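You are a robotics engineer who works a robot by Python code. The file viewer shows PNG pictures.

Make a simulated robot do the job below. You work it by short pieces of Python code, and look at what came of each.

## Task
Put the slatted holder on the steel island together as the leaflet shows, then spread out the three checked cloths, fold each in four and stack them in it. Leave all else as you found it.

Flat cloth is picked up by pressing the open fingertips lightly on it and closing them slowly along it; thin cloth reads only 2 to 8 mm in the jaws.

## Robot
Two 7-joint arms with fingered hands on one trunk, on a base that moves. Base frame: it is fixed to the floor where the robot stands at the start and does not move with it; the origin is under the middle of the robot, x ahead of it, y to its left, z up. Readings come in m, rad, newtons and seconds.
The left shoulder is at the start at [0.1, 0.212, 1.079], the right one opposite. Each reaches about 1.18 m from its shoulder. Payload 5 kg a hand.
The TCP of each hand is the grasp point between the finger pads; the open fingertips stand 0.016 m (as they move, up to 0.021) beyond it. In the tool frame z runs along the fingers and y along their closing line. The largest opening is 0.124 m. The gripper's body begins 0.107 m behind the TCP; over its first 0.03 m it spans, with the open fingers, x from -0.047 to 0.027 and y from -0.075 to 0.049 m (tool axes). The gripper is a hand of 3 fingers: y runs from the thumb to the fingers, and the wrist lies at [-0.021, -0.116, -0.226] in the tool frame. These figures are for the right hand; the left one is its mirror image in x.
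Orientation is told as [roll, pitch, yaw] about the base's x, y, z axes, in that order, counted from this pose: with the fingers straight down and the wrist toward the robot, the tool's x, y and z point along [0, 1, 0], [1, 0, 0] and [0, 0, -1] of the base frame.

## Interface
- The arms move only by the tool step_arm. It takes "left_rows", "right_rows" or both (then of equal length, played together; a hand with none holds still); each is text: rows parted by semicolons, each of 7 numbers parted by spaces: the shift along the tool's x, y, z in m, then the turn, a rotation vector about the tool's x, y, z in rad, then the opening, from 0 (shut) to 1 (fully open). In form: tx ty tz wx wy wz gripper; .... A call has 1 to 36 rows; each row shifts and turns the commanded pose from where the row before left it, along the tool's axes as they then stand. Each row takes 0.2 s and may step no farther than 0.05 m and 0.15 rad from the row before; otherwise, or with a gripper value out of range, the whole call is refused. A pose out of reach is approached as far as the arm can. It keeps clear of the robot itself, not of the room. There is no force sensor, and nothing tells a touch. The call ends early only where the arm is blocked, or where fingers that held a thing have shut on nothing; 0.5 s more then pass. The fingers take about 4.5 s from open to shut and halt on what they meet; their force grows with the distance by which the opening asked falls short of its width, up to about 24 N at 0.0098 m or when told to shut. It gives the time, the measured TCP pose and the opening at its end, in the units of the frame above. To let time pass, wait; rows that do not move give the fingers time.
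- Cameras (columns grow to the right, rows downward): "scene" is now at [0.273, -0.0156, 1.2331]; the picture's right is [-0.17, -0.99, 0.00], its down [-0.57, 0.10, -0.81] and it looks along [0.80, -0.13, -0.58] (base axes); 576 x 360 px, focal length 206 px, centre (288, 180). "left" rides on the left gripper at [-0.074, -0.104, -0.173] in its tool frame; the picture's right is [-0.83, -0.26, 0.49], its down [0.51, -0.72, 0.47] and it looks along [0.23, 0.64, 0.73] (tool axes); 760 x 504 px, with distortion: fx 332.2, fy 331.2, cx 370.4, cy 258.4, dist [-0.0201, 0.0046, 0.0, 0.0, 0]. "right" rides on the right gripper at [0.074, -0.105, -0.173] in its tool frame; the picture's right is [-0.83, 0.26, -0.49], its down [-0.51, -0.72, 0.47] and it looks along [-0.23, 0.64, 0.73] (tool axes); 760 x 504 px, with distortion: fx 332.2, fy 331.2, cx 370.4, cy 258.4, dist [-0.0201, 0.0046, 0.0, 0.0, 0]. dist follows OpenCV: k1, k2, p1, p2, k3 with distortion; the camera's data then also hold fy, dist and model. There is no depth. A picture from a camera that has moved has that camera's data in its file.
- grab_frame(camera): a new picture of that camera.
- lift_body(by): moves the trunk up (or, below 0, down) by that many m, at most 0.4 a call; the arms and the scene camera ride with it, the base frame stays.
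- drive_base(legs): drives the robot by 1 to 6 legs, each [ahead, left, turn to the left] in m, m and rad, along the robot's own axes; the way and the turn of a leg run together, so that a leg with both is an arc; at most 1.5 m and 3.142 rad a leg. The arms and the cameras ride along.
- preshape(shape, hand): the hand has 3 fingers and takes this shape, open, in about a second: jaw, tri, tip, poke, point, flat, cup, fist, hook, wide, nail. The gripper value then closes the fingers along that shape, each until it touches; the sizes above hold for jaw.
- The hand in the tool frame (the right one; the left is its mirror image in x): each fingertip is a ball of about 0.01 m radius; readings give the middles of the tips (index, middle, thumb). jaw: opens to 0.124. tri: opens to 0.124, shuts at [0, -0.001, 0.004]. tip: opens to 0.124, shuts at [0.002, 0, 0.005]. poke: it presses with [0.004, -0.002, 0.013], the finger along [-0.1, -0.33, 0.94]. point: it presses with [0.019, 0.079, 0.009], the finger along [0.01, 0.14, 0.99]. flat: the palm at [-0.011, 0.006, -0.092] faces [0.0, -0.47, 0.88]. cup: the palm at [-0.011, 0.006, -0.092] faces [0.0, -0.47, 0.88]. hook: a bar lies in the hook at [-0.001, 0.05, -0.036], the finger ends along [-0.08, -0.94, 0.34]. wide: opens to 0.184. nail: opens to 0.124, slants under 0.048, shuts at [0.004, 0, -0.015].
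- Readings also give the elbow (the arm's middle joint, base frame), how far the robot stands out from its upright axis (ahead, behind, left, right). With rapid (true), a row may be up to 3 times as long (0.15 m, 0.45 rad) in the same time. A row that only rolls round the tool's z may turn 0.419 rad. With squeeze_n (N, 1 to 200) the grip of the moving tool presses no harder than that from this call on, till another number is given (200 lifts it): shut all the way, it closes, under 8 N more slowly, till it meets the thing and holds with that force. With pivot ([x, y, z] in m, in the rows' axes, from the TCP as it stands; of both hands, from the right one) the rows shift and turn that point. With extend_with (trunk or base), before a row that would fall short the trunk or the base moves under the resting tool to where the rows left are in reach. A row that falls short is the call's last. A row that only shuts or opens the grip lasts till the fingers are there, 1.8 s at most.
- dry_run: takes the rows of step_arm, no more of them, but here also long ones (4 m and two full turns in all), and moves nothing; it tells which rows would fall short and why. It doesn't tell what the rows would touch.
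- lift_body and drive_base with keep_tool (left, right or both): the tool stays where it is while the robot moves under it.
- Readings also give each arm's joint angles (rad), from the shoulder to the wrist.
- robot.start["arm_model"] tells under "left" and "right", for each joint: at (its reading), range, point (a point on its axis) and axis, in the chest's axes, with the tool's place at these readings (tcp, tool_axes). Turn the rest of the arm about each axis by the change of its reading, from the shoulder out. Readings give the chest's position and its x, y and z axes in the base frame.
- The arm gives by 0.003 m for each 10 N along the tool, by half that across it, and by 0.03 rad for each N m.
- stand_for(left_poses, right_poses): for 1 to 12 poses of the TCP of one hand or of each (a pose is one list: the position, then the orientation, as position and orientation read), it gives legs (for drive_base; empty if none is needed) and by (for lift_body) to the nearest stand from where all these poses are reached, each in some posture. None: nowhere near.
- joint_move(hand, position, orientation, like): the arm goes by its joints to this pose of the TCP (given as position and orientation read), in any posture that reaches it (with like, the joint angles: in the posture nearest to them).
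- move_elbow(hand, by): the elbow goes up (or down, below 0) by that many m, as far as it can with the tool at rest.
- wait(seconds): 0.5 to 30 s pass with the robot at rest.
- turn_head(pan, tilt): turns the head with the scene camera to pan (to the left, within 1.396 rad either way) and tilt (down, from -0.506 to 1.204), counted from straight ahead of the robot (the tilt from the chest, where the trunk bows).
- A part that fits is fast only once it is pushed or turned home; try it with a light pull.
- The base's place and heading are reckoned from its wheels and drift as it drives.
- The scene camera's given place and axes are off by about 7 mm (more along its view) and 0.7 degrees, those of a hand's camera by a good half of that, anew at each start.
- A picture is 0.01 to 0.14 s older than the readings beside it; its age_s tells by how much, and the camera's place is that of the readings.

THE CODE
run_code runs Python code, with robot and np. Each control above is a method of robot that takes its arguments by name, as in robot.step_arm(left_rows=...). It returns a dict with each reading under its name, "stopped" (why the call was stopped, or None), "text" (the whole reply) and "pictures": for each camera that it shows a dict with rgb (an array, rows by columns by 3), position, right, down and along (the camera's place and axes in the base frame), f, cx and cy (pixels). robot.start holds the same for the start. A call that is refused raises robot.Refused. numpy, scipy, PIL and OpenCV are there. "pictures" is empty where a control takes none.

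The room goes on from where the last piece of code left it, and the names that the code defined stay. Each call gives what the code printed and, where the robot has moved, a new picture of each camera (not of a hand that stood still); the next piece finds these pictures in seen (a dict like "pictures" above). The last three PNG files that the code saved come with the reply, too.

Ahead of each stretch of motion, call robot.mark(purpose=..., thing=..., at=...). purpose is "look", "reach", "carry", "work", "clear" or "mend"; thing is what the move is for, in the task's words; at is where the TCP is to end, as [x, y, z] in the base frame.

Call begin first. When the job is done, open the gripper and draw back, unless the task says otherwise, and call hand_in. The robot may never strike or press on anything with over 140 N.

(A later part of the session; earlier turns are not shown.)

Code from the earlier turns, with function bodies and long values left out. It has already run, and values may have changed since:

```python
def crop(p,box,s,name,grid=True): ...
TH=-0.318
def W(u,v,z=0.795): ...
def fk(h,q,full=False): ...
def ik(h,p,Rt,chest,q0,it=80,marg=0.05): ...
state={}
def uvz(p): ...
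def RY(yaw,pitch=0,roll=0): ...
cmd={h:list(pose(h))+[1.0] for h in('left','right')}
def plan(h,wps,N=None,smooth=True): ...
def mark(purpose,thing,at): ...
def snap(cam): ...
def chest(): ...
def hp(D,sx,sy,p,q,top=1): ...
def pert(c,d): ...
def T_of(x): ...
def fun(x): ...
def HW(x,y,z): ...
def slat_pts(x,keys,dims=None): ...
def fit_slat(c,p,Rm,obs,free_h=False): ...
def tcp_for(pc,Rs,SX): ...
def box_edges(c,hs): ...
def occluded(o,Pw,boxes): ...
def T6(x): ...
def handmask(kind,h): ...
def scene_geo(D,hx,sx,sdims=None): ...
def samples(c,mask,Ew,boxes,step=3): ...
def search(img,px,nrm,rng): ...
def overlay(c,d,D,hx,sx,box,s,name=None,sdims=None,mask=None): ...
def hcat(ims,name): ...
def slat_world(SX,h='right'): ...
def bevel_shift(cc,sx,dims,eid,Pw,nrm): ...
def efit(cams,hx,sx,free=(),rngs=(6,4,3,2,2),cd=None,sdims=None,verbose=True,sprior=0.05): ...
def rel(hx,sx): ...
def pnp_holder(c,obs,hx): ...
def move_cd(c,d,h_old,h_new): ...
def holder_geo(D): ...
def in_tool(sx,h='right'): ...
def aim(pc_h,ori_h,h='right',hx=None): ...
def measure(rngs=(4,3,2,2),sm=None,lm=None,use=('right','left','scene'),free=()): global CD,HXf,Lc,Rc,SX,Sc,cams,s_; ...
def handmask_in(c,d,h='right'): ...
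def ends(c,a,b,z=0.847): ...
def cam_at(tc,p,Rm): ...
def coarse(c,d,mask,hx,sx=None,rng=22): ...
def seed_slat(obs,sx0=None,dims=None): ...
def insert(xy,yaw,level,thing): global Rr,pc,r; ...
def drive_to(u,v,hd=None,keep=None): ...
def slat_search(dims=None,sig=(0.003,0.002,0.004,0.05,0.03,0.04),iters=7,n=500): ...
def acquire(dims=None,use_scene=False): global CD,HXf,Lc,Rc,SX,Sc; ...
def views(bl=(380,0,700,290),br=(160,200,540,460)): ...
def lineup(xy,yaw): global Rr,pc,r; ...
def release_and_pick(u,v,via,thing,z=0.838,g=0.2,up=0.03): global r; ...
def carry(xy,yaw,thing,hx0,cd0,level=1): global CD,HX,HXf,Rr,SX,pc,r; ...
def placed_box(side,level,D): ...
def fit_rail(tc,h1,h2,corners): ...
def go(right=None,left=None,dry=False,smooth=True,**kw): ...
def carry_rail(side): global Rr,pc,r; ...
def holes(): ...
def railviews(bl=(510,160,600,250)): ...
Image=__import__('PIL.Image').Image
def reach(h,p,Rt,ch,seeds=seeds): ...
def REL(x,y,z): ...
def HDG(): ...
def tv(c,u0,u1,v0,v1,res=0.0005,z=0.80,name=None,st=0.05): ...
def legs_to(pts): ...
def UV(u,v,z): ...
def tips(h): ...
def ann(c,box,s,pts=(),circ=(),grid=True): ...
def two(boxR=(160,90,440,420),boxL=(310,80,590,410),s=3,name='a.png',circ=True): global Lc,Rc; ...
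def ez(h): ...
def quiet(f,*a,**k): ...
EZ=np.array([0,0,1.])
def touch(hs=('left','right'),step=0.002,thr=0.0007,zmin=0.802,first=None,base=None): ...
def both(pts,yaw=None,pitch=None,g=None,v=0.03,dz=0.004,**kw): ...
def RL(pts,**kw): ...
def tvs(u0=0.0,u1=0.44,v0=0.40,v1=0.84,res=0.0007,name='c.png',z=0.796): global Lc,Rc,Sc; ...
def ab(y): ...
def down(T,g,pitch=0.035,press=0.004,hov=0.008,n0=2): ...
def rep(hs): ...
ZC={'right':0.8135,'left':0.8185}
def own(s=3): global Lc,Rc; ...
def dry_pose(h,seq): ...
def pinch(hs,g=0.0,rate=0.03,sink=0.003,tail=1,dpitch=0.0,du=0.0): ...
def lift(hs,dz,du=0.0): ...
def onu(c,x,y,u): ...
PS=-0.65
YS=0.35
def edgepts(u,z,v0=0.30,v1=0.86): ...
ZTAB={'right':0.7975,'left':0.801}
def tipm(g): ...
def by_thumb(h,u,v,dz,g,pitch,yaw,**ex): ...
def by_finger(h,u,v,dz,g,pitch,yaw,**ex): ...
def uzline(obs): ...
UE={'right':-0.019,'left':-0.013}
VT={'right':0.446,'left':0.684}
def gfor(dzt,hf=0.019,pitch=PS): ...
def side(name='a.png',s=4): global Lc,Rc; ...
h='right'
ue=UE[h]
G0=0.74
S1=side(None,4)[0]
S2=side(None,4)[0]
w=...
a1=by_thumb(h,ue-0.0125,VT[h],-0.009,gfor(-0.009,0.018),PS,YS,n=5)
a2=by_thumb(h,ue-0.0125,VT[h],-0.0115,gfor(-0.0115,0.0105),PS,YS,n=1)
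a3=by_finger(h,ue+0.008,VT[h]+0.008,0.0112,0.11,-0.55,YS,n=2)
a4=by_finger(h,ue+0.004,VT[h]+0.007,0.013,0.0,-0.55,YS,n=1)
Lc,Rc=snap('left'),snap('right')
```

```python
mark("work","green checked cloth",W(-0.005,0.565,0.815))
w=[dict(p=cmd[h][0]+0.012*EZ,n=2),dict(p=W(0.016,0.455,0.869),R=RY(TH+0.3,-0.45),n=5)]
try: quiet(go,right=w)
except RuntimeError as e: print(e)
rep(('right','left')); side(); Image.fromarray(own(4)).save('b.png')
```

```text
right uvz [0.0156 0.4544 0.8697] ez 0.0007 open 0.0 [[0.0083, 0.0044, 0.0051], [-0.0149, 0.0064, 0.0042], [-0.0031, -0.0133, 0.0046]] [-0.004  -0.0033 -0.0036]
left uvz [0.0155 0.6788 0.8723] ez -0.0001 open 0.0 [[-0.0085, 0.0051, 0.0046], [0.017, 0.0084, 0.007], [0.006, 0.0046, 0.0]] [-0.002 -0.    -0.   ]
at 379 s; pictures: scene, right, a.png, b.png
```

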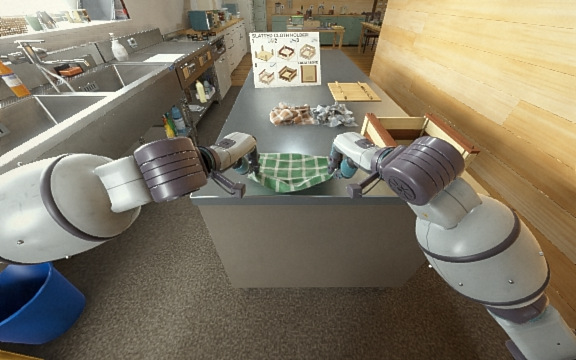

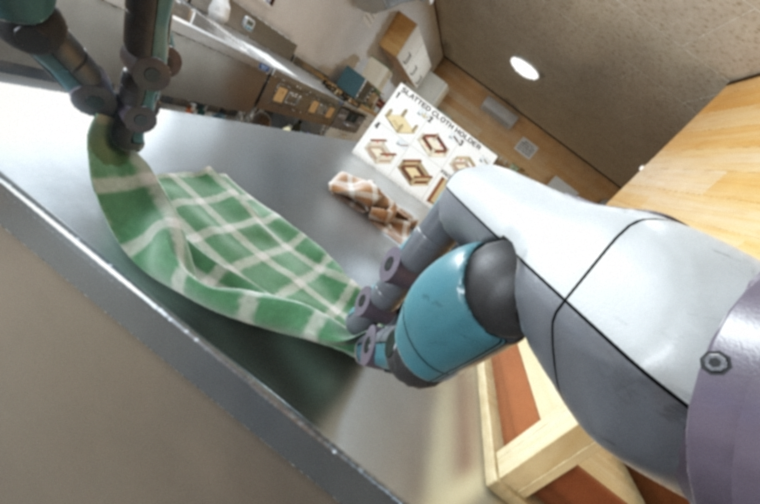

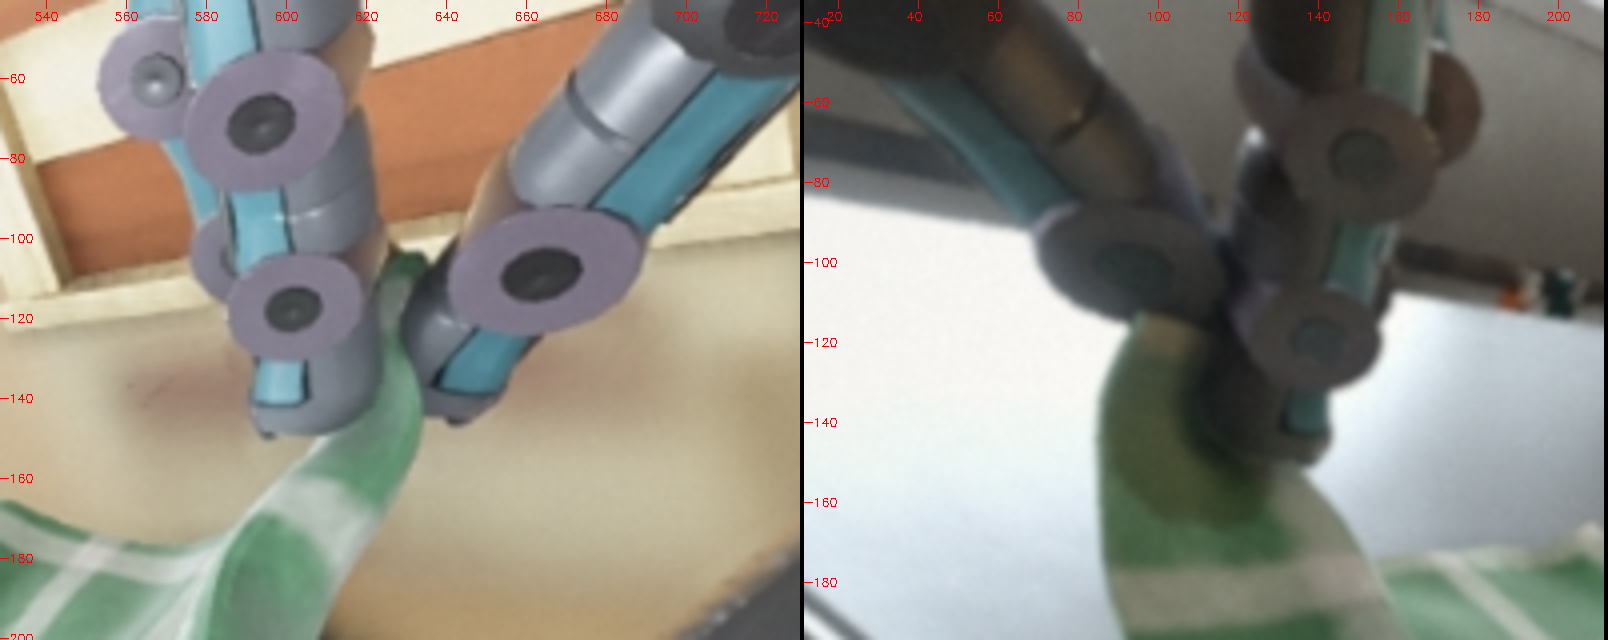

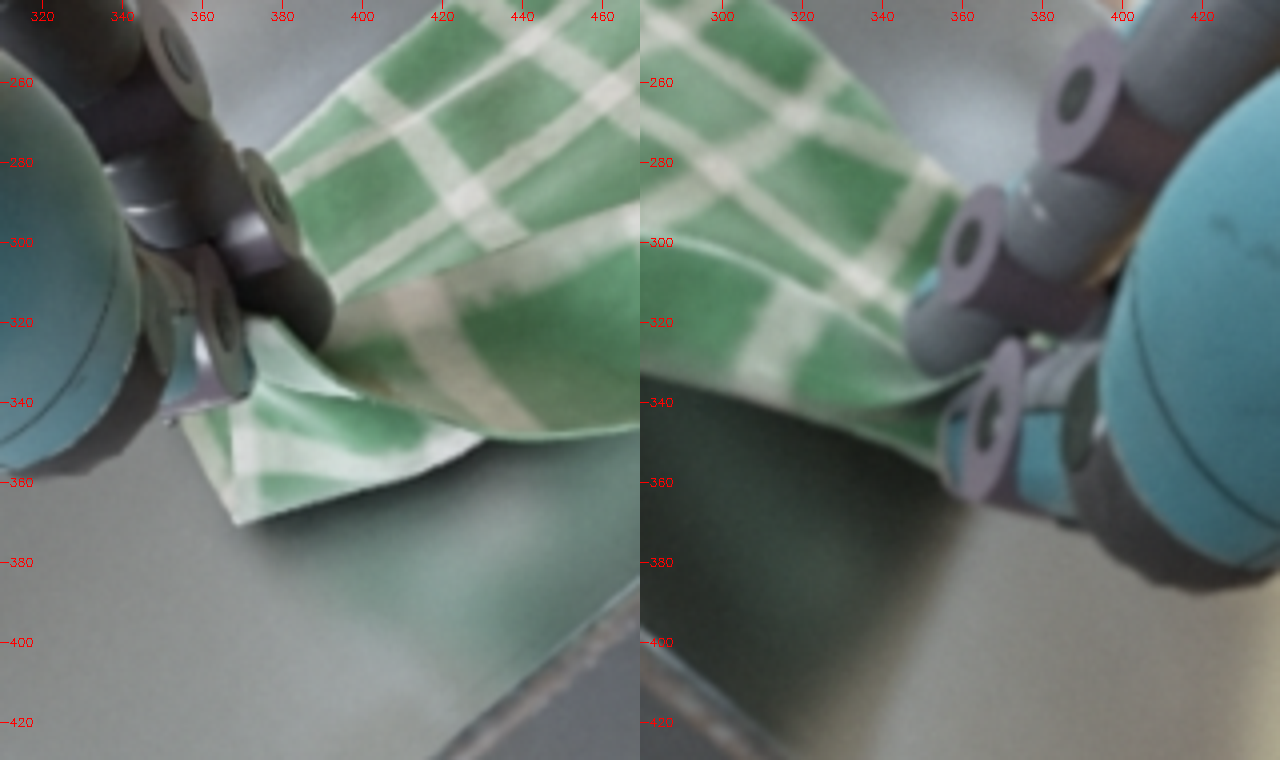

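```python
def seg_box(a,b,lo,hi,n=25):
    P=np.array([uvz(a+(b-a)*t) for t in np.linspace(0,1,n)]); d=np.maximum(np.maximum(lo-P,P-hi),0); return np.linalg.norm(d,axis=1).min()
HBOX=(np.array([0.045,0.045,0.79]),np.array([0.30,0.30,0.913])); TBOX=(np.array([-0.012,-0.02,0.0]),np.array([2,0.865,0.797]))
def clear(h,q,ch=None):
    cp,cR=ch or chest(); p,Rt,pts,axs=fk(h,q,True); P=pts@cR.T+cp
    return [round(min(seg_box(P[i],P[j],*B)-rad for i,j,rad in((1,3,0.075),(3,4,0.075),(4,5,0.07),(5,6,0.05))),3) for B in(HBOX,TBOX)]
def predict(h,wps,q=None):
    q=np.array(state[h+'_joint angles']) if q is None else q; worst=[9,9]
    for p,Rm,g in plan(h,wps)[1:]:
        q,e,el=ik(h,p,Rm,chest(),q,marg=0.02); c=clear(h,q); worst=np.minimum(worst,c)
    print(h,'pred clear holder/table',worst,'end elbow',uvz(el),'q',q,'e %.4f'%e); return q
def RLw(pts):
    out={}
    global go
    g0=go
    try:
        go=lambda right,left,**k: out.update(right=right,left=left)
        RL(pts)
    finally: go=g0
    return out
def yp(y,p): return dict(R_r=RY(TH+y,p),R_l=RY(TH-y,p))
pts=[((0.06,0.452,0.96),(0.06,0.686,0.964),dict(n=4,**yp(0.25,-0.3))),
     ((0.15,0.451,1.07),(0.15,0.688,1.074),dict(n=5,**yp(0.2,-0.15))),
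     ((0.24,0.451,1.15),(0.24,0.688,1.154),dict(n=5,**yp(0.15,-0.1)))]
w=RLw(pts)
for h in w: print(clear(h,state[h+'_joint angles'])); predict(h,w[h])
d=RL(pts,dry=True)
if 'every row' in d['text']:
    r=RL(pts); print(uvz(state['left_elbow']),uvz(state['right_elbow']),[clear(h,state[h+'_joint angles']) for h in w],state['left_fingertips'],state['right_fingertips'])
```

```text
[np.float64(0.159), np.float64(0.179)]
right pred clear holder/table [0.108 0.13 ] end elbow [-0.1332  0.2383  1.032 ] q [ 2.0435  0.3024 -0.5371  1.3715 -2.4829  1.7813 -2.7826] e 0.0000
[np.float64(0.433), np.float64(0.182)]
left pred clear holder/table [0.433 0.201] end elbow [-0.1604  0.9887  1.1264] q [ 2.2779  0.4989 -1.0228  1.3651  1.0456 -1.5456  0.5812] e 0.0000
14 every row is in reach
right t 383.4 p [1.0034 0.1506 1.1514] uv [0.2394 0.4511] ori [ 0.    -0.105 -0.171] open 0.0 err [-0.0006  0.0003  0.0014] aerr [-0.0008 -0.0049 -0.003 ] q [2.147, 0.428, -0.778, 1.375, -2.272, 1.663, -2.655]
left t 383.4 p [1.0778 0.3757 1.1538] uv [0.2397 0.6881] ori [-0.004 -0.101 -0.468] open 0.0 err [-0.0003  0.0002 -0.0002] aerr [-0.004   0.0009 -0.0004] q [2.276, 0.499, -1.019, 1.367, 1.045, -1.545, 0.583]
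[-0.1606  0.9894  1.1251] [-0.1482  0.1881  1.0749] [[np.float64(0.174), np.float64(0.235)], [np.float64(0.543), np.float64(0.306)]] [[-0.0085, 0.0051, 0.0046], [0.0169, 0.0094, 0.0079], [0.006, 0.0046, 0.0]] [[0.008, 0.0027, 0.005], [-0.0149, 0.0065, 0.0048], [-0.0046, -0.0109, 0.0039]]
at 384 s; pictures: scene, right, left
```

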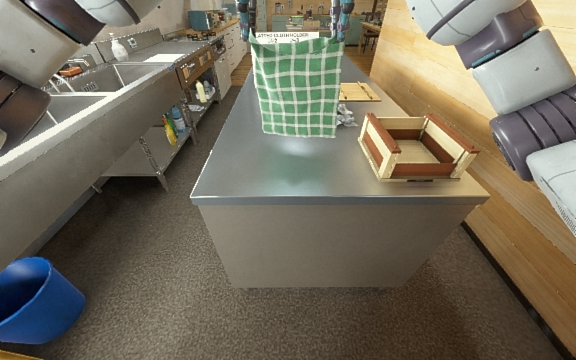

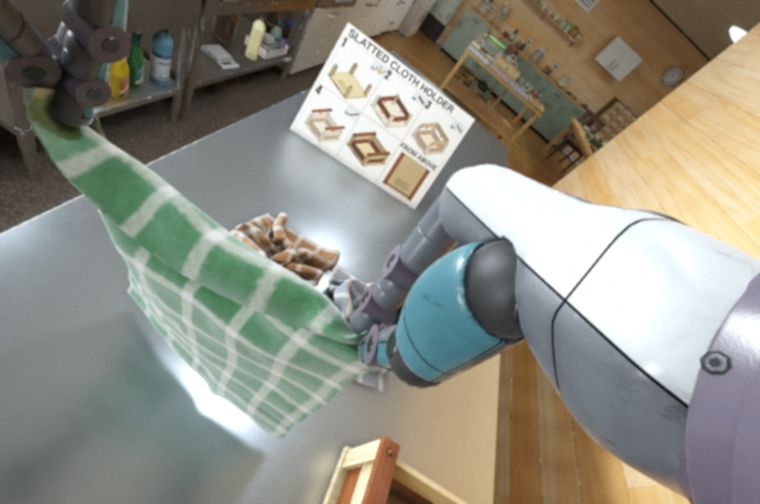

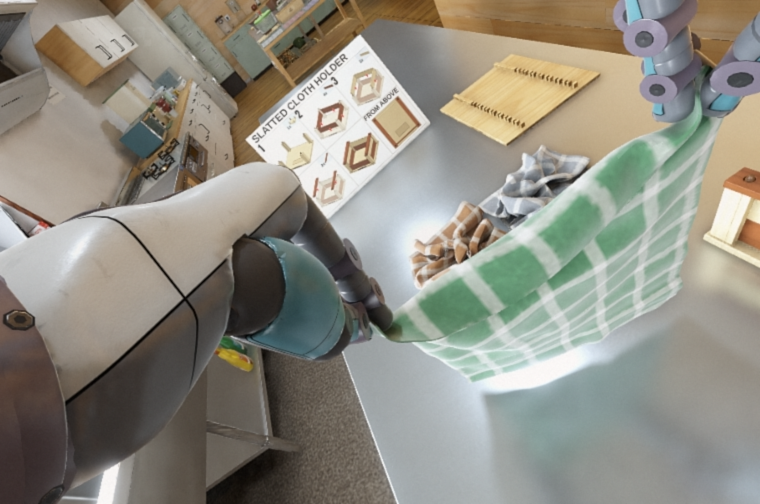

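```python
Sc=seen['scene']; print(onu(Sc,263,133,0.24),onu(Sc,334,138,0.24))
pts=[((0.305,0.450,1.145),(0.305,0.689,1.149),dict(n=3)),
     ((0.305,0.450,1.125),(0.305,0.689,1.129),dict(n=2)),
     ((0.27,0.450,1.085),(0.27,0.689,1.089),dict(n=2)),
     ((0.14,0.450,0.965),(0.14,0.689,0.969),dict(n=6,**yp(0.25,-0.25))),
     ((0.035,0.450,0.868),(0.035,0.689,0.872),dict(n=5,**yp(0.33,-0.45))),
     ((-0.008,0.450,0.828),(-0.008,0.689,0.832),dict(n=3,**yp(YS,-0.55)))]
w=RLw(pts)
for h in w: predict(h,w[h])
d=RL(pts,dry=True)
if 'every row' in d['text']:
    r=RL(pts); print(uvz(state['left_elbow']),uvz(state['right_elbow']),[clear(h,state[h+'_joint angles']) for h in w])
    Sc=snap('scene'); crop(Sc,(210,115,380,225),8,'c.png'); side()
```

```text
[0.24   0.6646 0.8627] [0.24   0.4077 0.8424]
right pred clear holder/table [0.116 0.153] end elbow [-0.4261  0.0023  0.811 ] q [ 1.1098  0.8999 -0.6342  2.3864 -2.8423  1.0422 -2.3341] e 0.0001
left pred clear holder/table [0.432 0.156] end elbow [-0.3823  1.1858  0.9134] q [ 1.4808  1.0478 -1.0719  2.3911  0.2105 -1.0066  1.1275] e 0.0001
21 every row is in reach
right t 391.7 p [0.7681 0.2272 0.8296] uv [-0.0081  0.4502] ori [-0.005 -0.548  0.033] open 0.0 err [-0.      0.0003  0.0016] aerr [-0.0043  0.0019 -0.0016] q [1.178, 0.944, -0.716, 2.389, -2.859, 1.035, -2.265]
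left t 391.7 p [0.8427 0.4538 0.832 ] uv [-0.0081  0.6888] ori [ 0.    -0.551 -0.67 ] open 0.0 err [-0.0001 -0.0002  0.    ] aerr [-0.0006 -0.0008 -0.002 ] q [1.48, 1.049, -1.07, 2.391, 0.211, -1.004, 1.126]
[-0.3829  1.1858  0.913 ] [-0.4176 -0.0103  0.8341] [[np.float64(0.166), np.float64(0.154)], [np.float64(0.459), np.float64(0.155)]]
at 392 s; pictures: scene, right, left, c.png, a.png
```

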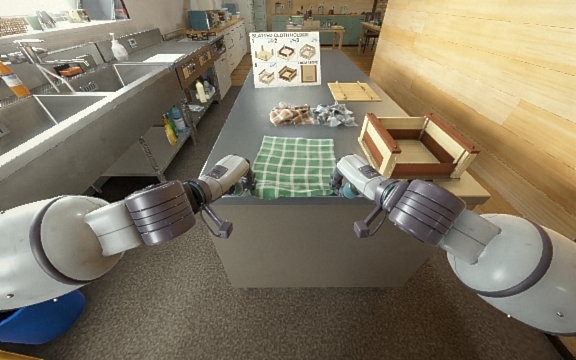

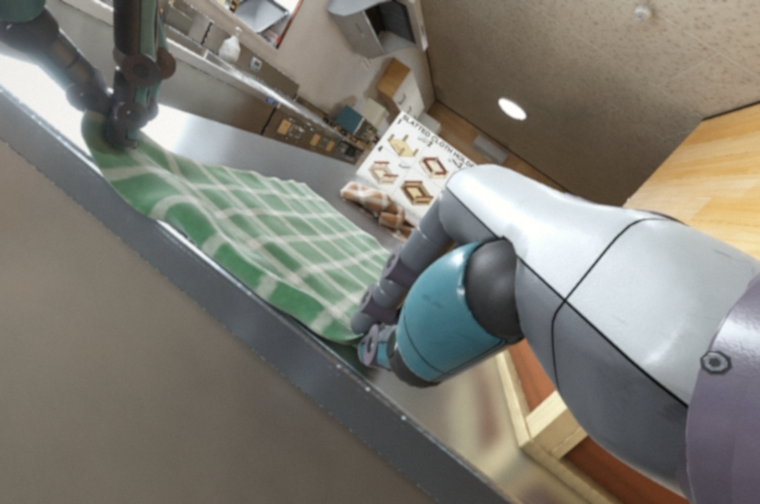

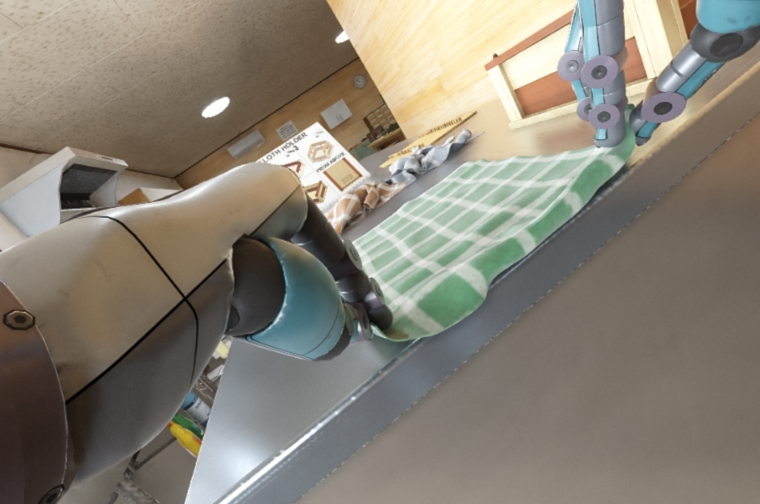

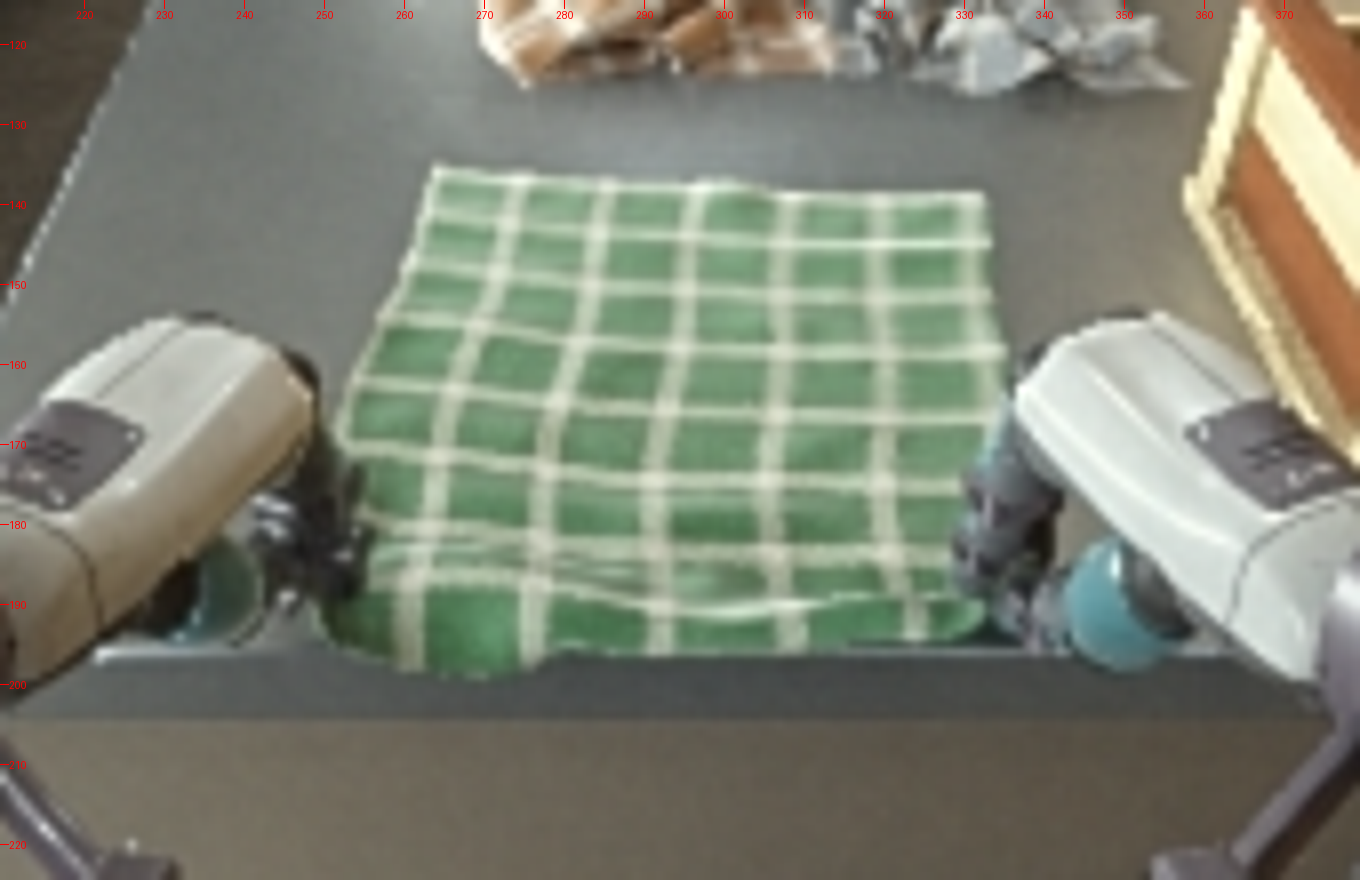

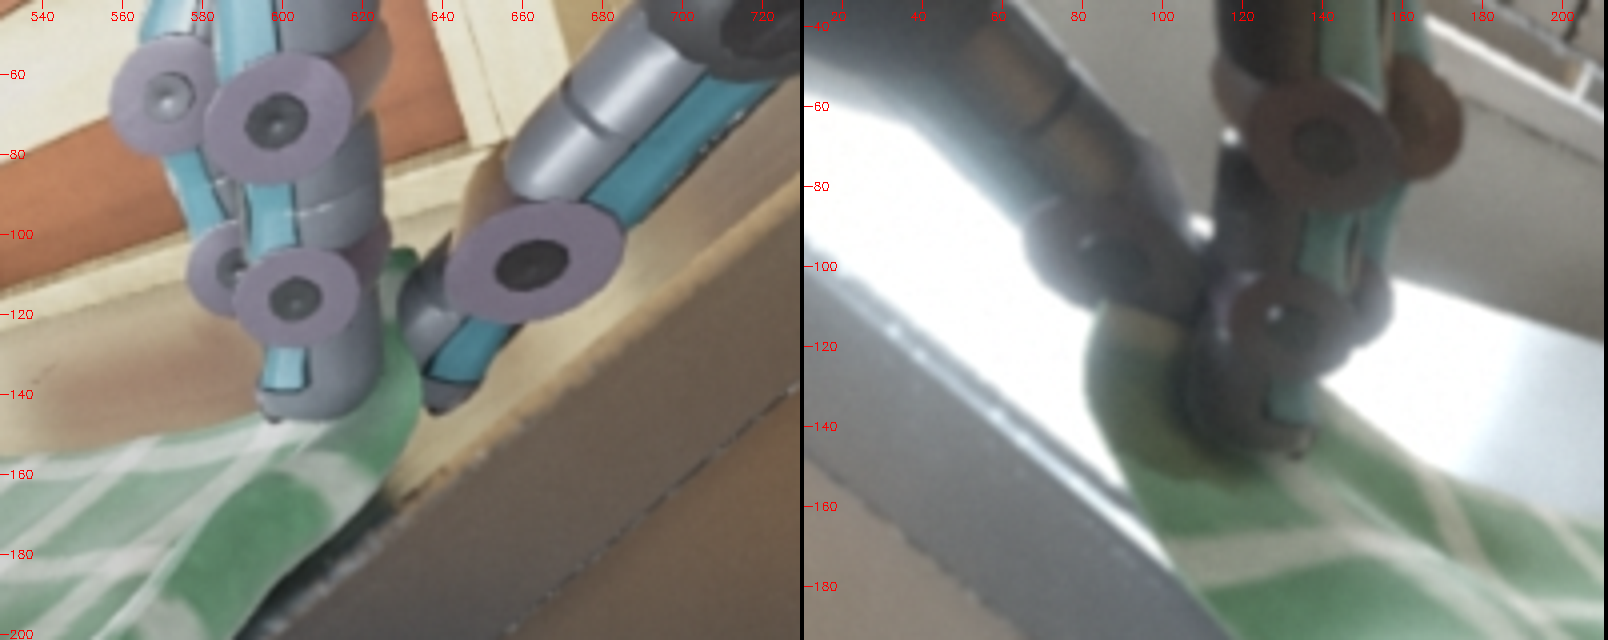

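```python
pts=[((-0.022,0.449,0.838),(-0.024,0.690,0.842),dict(n=2)),
     ((-0.030,0.448,0.826),(-0.032,0.691,0.830),dict(n=2)),
     ((-0.017,0.448,0.813),(-0.019,0.691,0.817),dict(n=3))]
r=RL(pts,smooth=False)
Sc=snap('scene'); crop(Sc,(210,115,380,225),8,'c.png'); side()
```

```text
right t 393.5 p [0.757  0.2281 0.8157] uv [-0.0189  0.4476] ori [-0.005 -0.55   0.035] open 0.0 err [-0.0019  0.0002  0.0027] aerr [-0.0043 -0.0001  0.0004] q [1.012, 0.859, -0.555, 2.402, -2.857, 1.047, -2.402]
left t 393.5 p [0.8322 0.4596 0.8176] uv [-0.0199  0.691 ] ori [ 0.    -0.551 -0.67 ] open 0.0 err [-0.0008  0.0003  0.0006] aerr [-0.0006 -0.0008 -0.002 ] q [1.438, 1.061, -1.072, 2.407, 0.164, -0.995, 1.145]
at 394 s; pictures: scene, right, left, c.png, a.png
```

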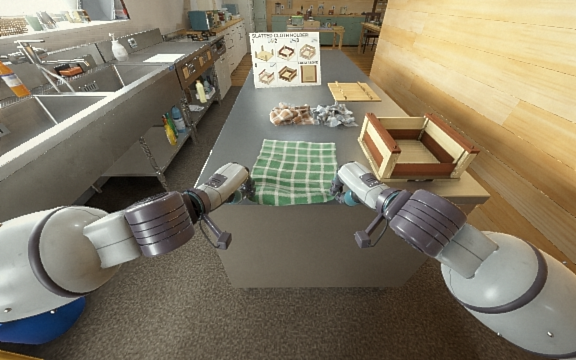

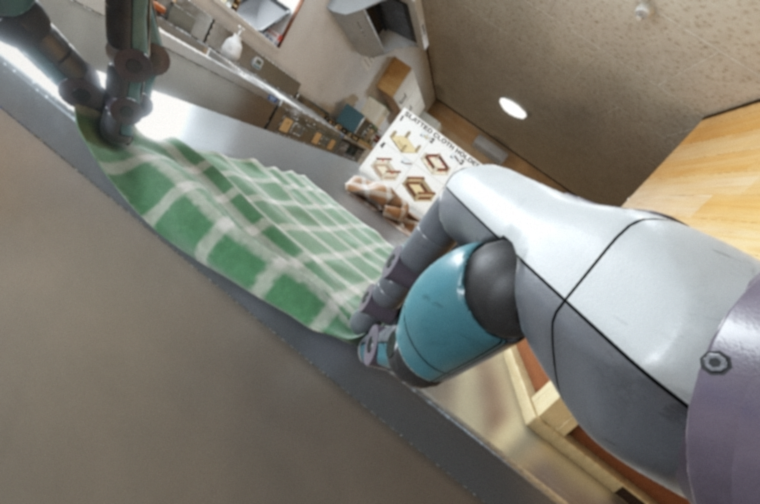

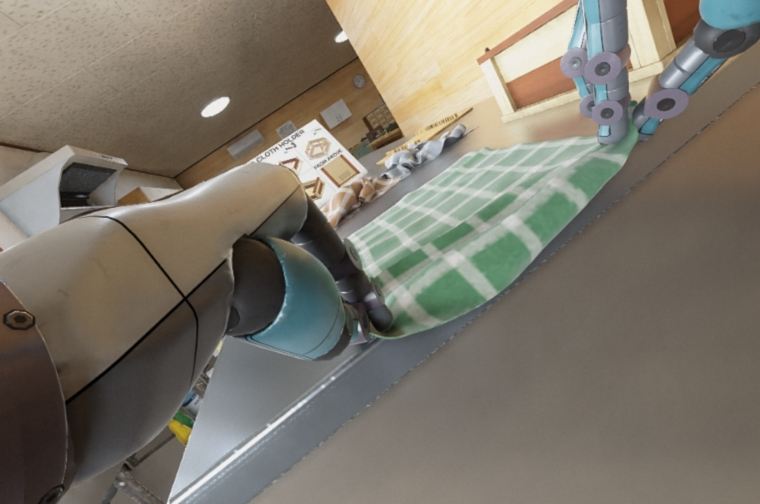

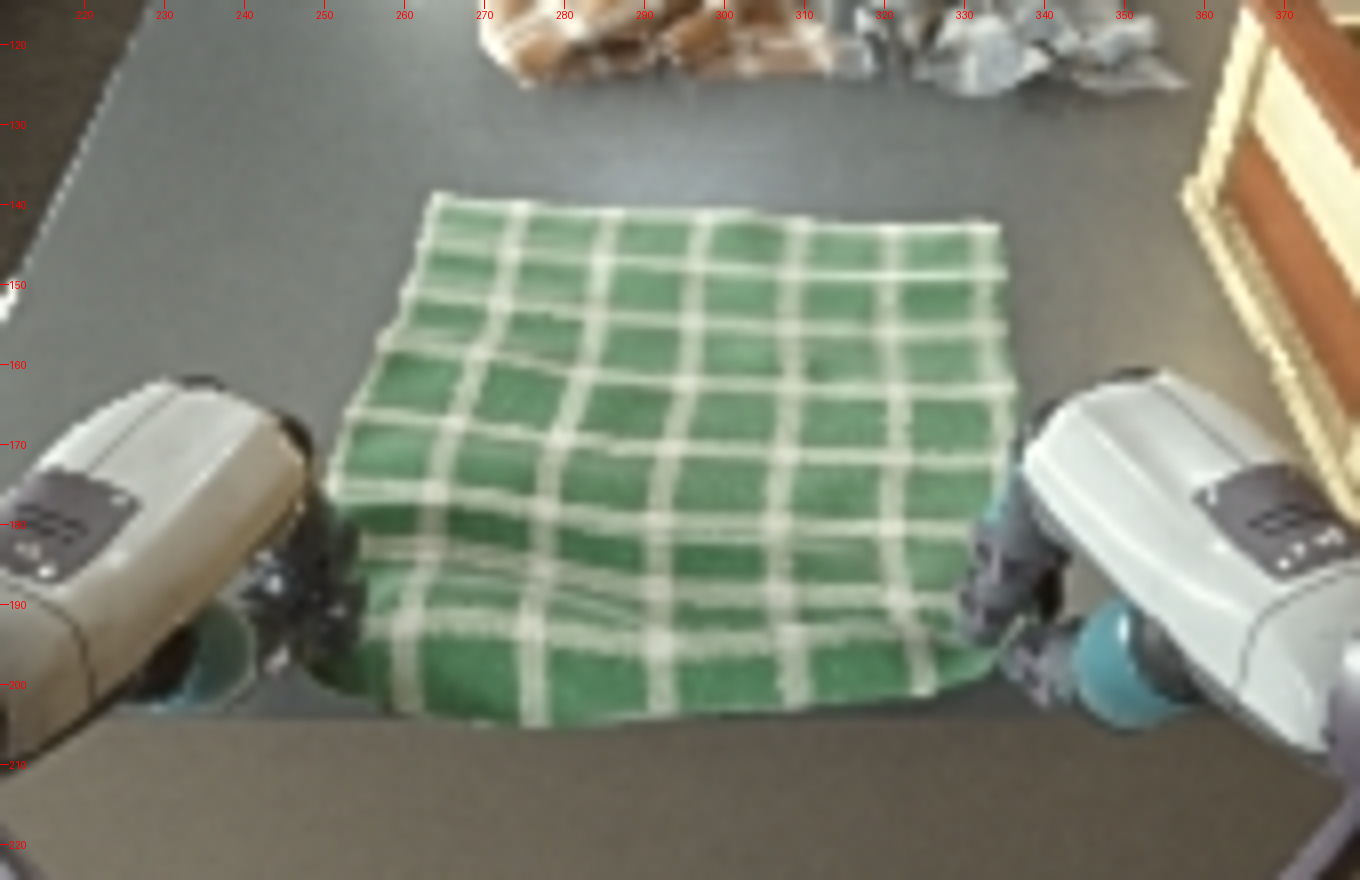

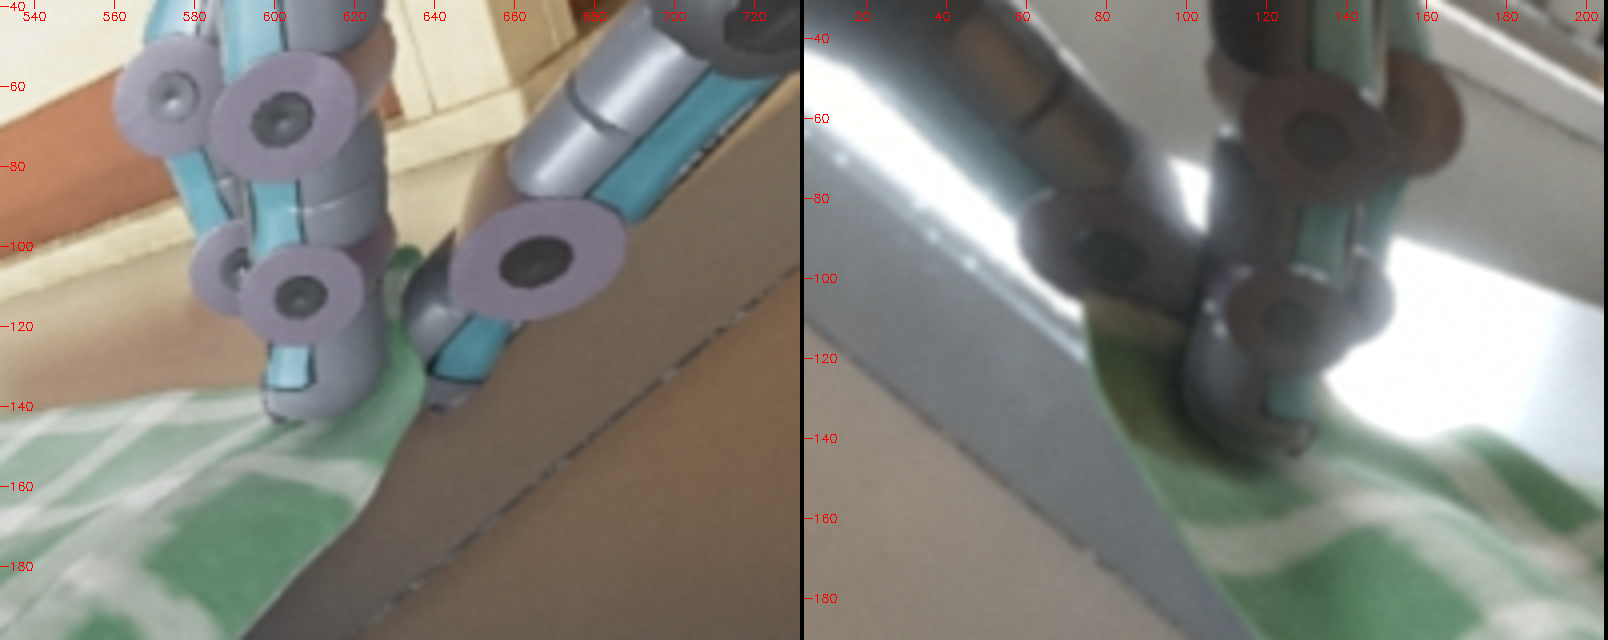

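```python
import inspect, time
Rc,Lc,Sc=snap('right'),snap('left'),snap('scene')
Image.fromarray(Sc['rgb']).resize((1152,720),Image.BICUBIC).save('a.png')
hcat([Lc['rgb'],Rc['rgb']],'b.png')
tvs(-0.08,0.66,0.0,0.80,0.0015,'c.png')
rep(['right','left'])
for h in ('right','left'): print(h,uvz(cmd[h][0]),[uvz(t) for t in tips(h)])
print(HBOX,TBOX,PS,YS,UE,ZTAB,ZC)
```

```text
right uvz [-0.0189  0.4476  0.8157] ez 0.0027 open 0.0 [[0.0086, 0.0023, 0.0049], [-0.0149, 0.0065, 0.0048], [-0.0046, -0.0109, 0.0039]] [-0.     -0.0034 -0.0026]
left uvz [-0.0199  0.691   0.8176] ez 0.0006 open 0.0 [[-0.0077, 0.0037, 0.0053], [0.0169, 0.0094, 0.0079], [0.007, 0.0038, 0.0014]] [-0.001  -0.001   0.0017]
right [-0.017  0.448  0.813] [array([-0.0176,  0.4572,  0.8127]), array([-0.0062,  0.4364,  0.8151]), array([-0.0241,  0.4408,  0.8067])]
left [-0.019  0.691  0.817] [array([-0.017 ,  0.6818,  0.815 ]), array([-0.0026,  0.7027,  0.8158]), array([-0.0137,  0.6962,  0.8184])]
(array([0.045, 0.045, 0.79 ]), array([0.3  , 0.3  , 0.913])) (array([-0.012, -0.02 ,  0.   ]), array([2.   , 0.865, 0.797])) -0.65 0.35 {'right': -0.0095, 'left': -0.013} {'right': 0.7975, 'left': 0.801} {'right': 0.8135, 'left': 0.8185}
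at 394 s; pictures: a.png, b.png, c.png
```

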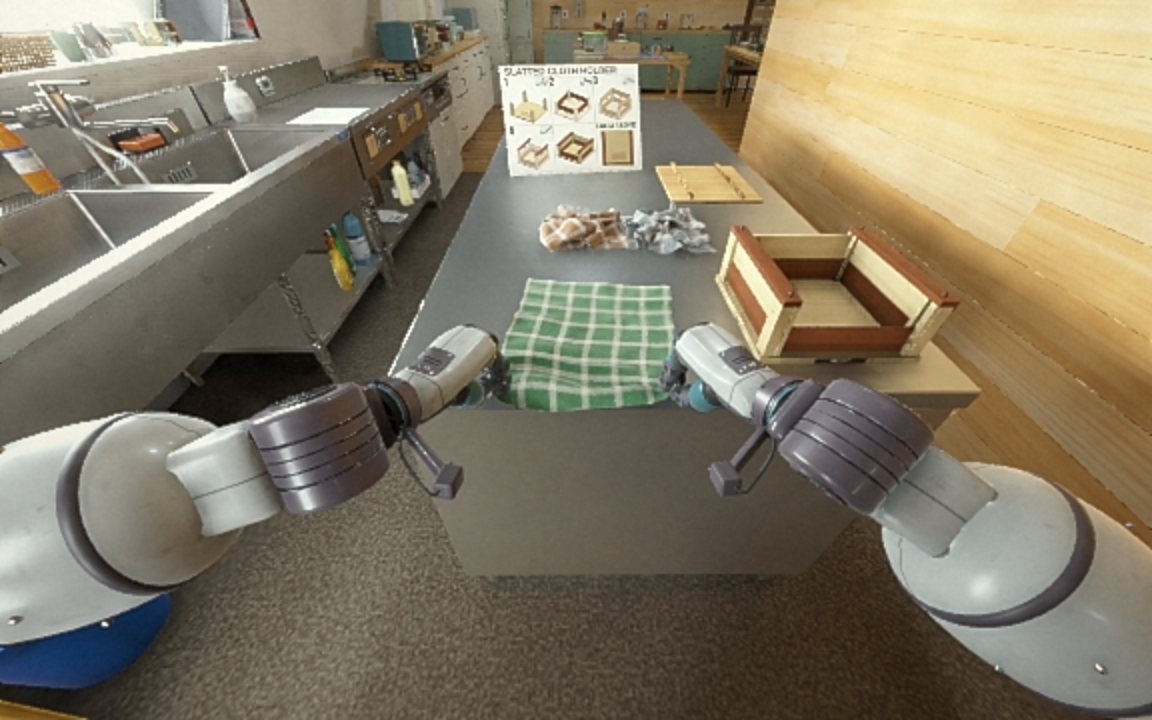

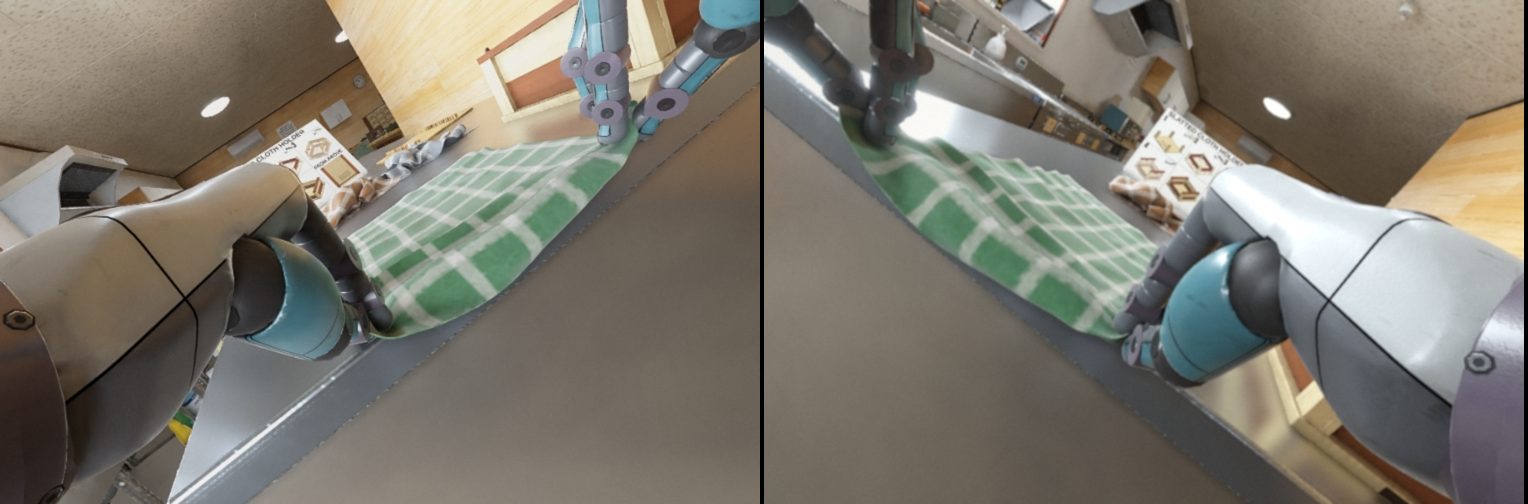

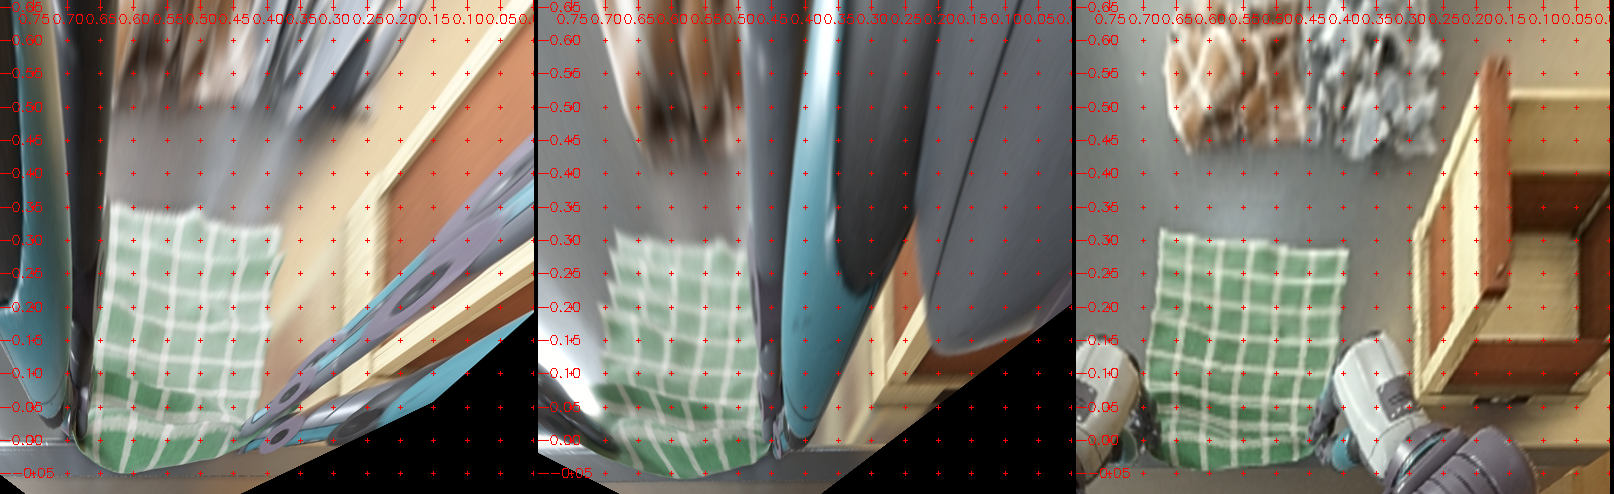

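```python
VT={'right':0.443,'left':0.694}
w={}
for h in ('right','left'):
    ut=UE[h]-0.0145
    w[h]=[by_thumb(h,ut-0.002,VT[h],0.004,gfor(0.004,0.027),-0.60,YS,n=3)]+[by_thumb(h,ut,VT[h],dz,gfor(dz,0.028),PS,YS,n=4) for dz in(-0.009,-0.022,-0.036)]+[dict(n=3)]
    print(h,[(uvz(x['p']),round(x['g'],2)) for x in w[h] if 'p' in x])
    predict(h,w[h])
go(dry=True,**w)
mark('clear','green checked cloth',w['right'][-2]['p'])
quiet(go,**w); rep(w)
for h in ('right','left'): print(h,[uvz(t) for t in tips(h)])
Rc,Lc,Sc=snap('right'),snap('left'),snap('scene')
hcat([Lc['rgb'],Rc['rgb']],'b.png')
crop(Sc,(200,120,400,230),6,'a.png')
```

```text
right [(array([-0.0116,  0.4482,  0.8156]), np.float64(0.16)), (array([-0.0017,  0.4512,  0.8103]), np.float64(0.35)), (array([0.0064, 0.4541, 0.8038]), np.float64(0.53)), (array([0.015 , 0.4572, 0.7968]), np.float64(0.71))]
right pred clear holder/table [0.153 0.111] end elbow [-0.4977  0.1595  0.6543] q [ 0.7837  0.4608 -0.2536  2.3145 -2.8423  0.9836 -2.8729] e 0.0001
left [(array([-0.0151,  0.6888,  0.8191]), np.float64(0.16)), (array([-0.0052,  0.6858,  0.8138]), np.float64(0.35)), (array([0.0029, 0.6829, 0.8073]), np.float64(0.53)), (array([0.0115, 0.6798, 0.8003]), np.float64(0.71))]
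left pred clear holder/table [0.448 0.116] end elbow [-0.3913  1.1747  0.8785] q [ 1.3694  1.0061 -1.0675  2.3274 -0.0226 -0.9113  1.2031] e 0.0000
18 every row is in reach
Traceback (most recent call last):
  File "code162", line 10, in <module>
    quiet(go,**w); rep(w)
    ~~~~~^^^^^^^^
  File "code109", line 4, in quiet
    with contextlib.redirect_stdout(io.StringIO()): return f(*a,**k)
                                                           ~^^^^^^^^
  File "code79", line 15, in go
    raise RuntimeError(r['stopped'])
RuntimeError: stopped in row 17 (right hand): the arm was blocked; the commanded pose is now the measured one
at 398 s; pictures: scene, right, left
```

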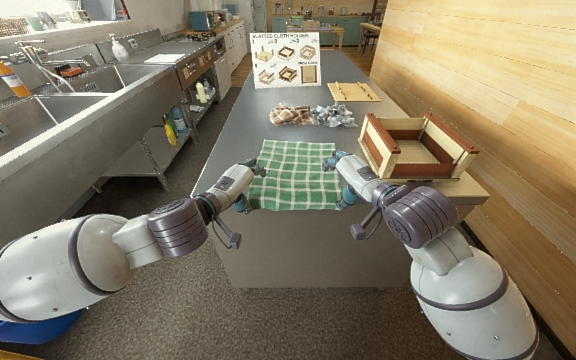

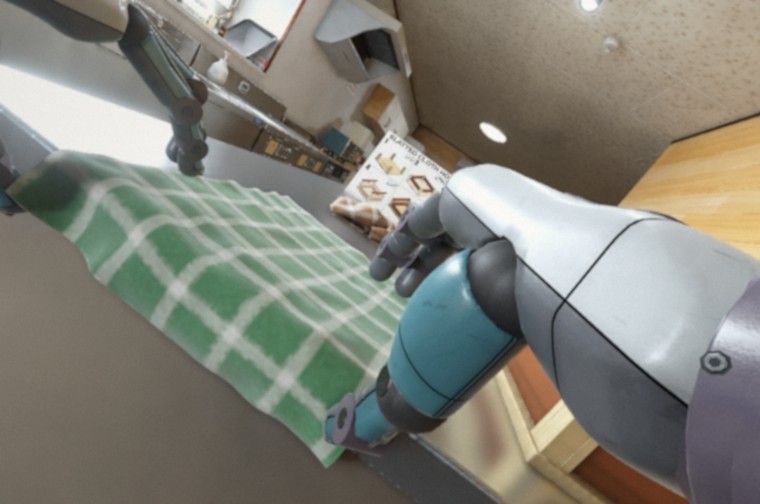

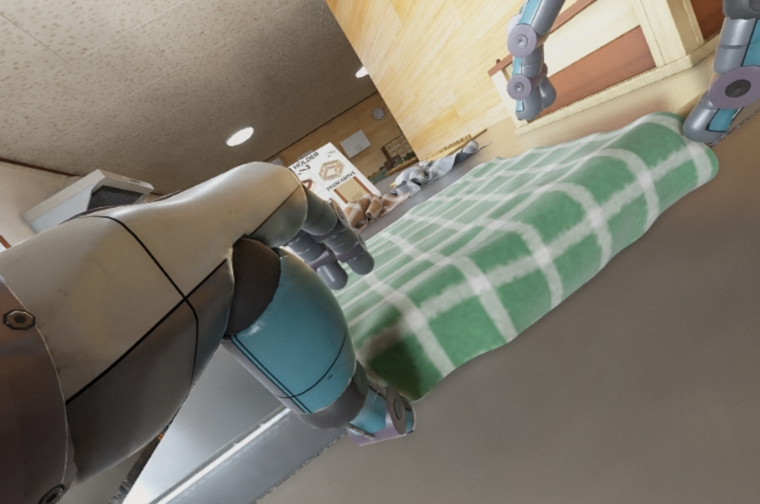

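```python
rep(['right','left'])
for h in ('right','left'): print(h,uvz(cmd[h][0]),cmd[h][2],[uvz(t) for t in tips(h)],uvz(np.array(state[h+'_elbow'])),np.array(state[h+'_joint angles']))
Rc,Lc,Sc=snap('right'),snap('left'),snap('scene')
a=np.array(Image.fromarray(Rc['rgb'][300:504,220:500]).resize((840,612),Image.BICUBIC))
b=np.array(Image.fromarray(Lc['rgb'][20:224,556:760]).resize((612,612),Image.BICUBIC))
hcat([a,b],'a.png')
a=np.array(Image.fromarray(Lc['rgb'][300:504,260:540]).resize((840,612),Image.BICUBIC))
b=np.array(Image.fromarray(Rc['rgb'][60:264,0:204]).resize((612,612),Image.BICUBIC))
hcat([a,b],'b.png')
crop(Sc,(200,120,400,230),6,'c.png')
```

```text
right uvz [0.0091 0.4534 0.8256] ez 0.0000 open 0.0931 [[0.0085, 0.0486, 0.0047], [-0.0152, 0.0488, 0.005], [0.0071, -0.0802, -0.0017]] [0. 0. 0.]
left uvz [0.0138 0.6795 0.7986] ez 0.0000 open 0.0899 [[-0.0092, 0.0539, 0.0049], [0.0155, 0.0535, 0.0045], [0.0006, -0.0561, 0.0039]] [0. 0. 0.]
right [0.0091 0.4534 0.8256] 0.7146045057825606 [array([0.046 , 0.4763, 0.8496]), array([0.0544, 0.4541, 0.8497]), array([-0.0557,  0.4366,  0.7808])] [-0.4679  0.1332  0.6761] [ 0.86   0.525 -0.281  2.361 -2.817  1.093 -2.801]
left [0.0138 0.6795 0.7986] 0.7146045057825606 [array([0.0538, 0.655 , 0.8271]), array([0.0618, 0.6784, 0.8272]), array([-0.0258,  0.6947,  0.7617])] [-0.3909  1.1746  0.8781] [ 1.367  1.005 -1.063  2.328 -0.019 -0.911  1.197]
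at 399 s; pictures: a.png, b.png, c.png
```

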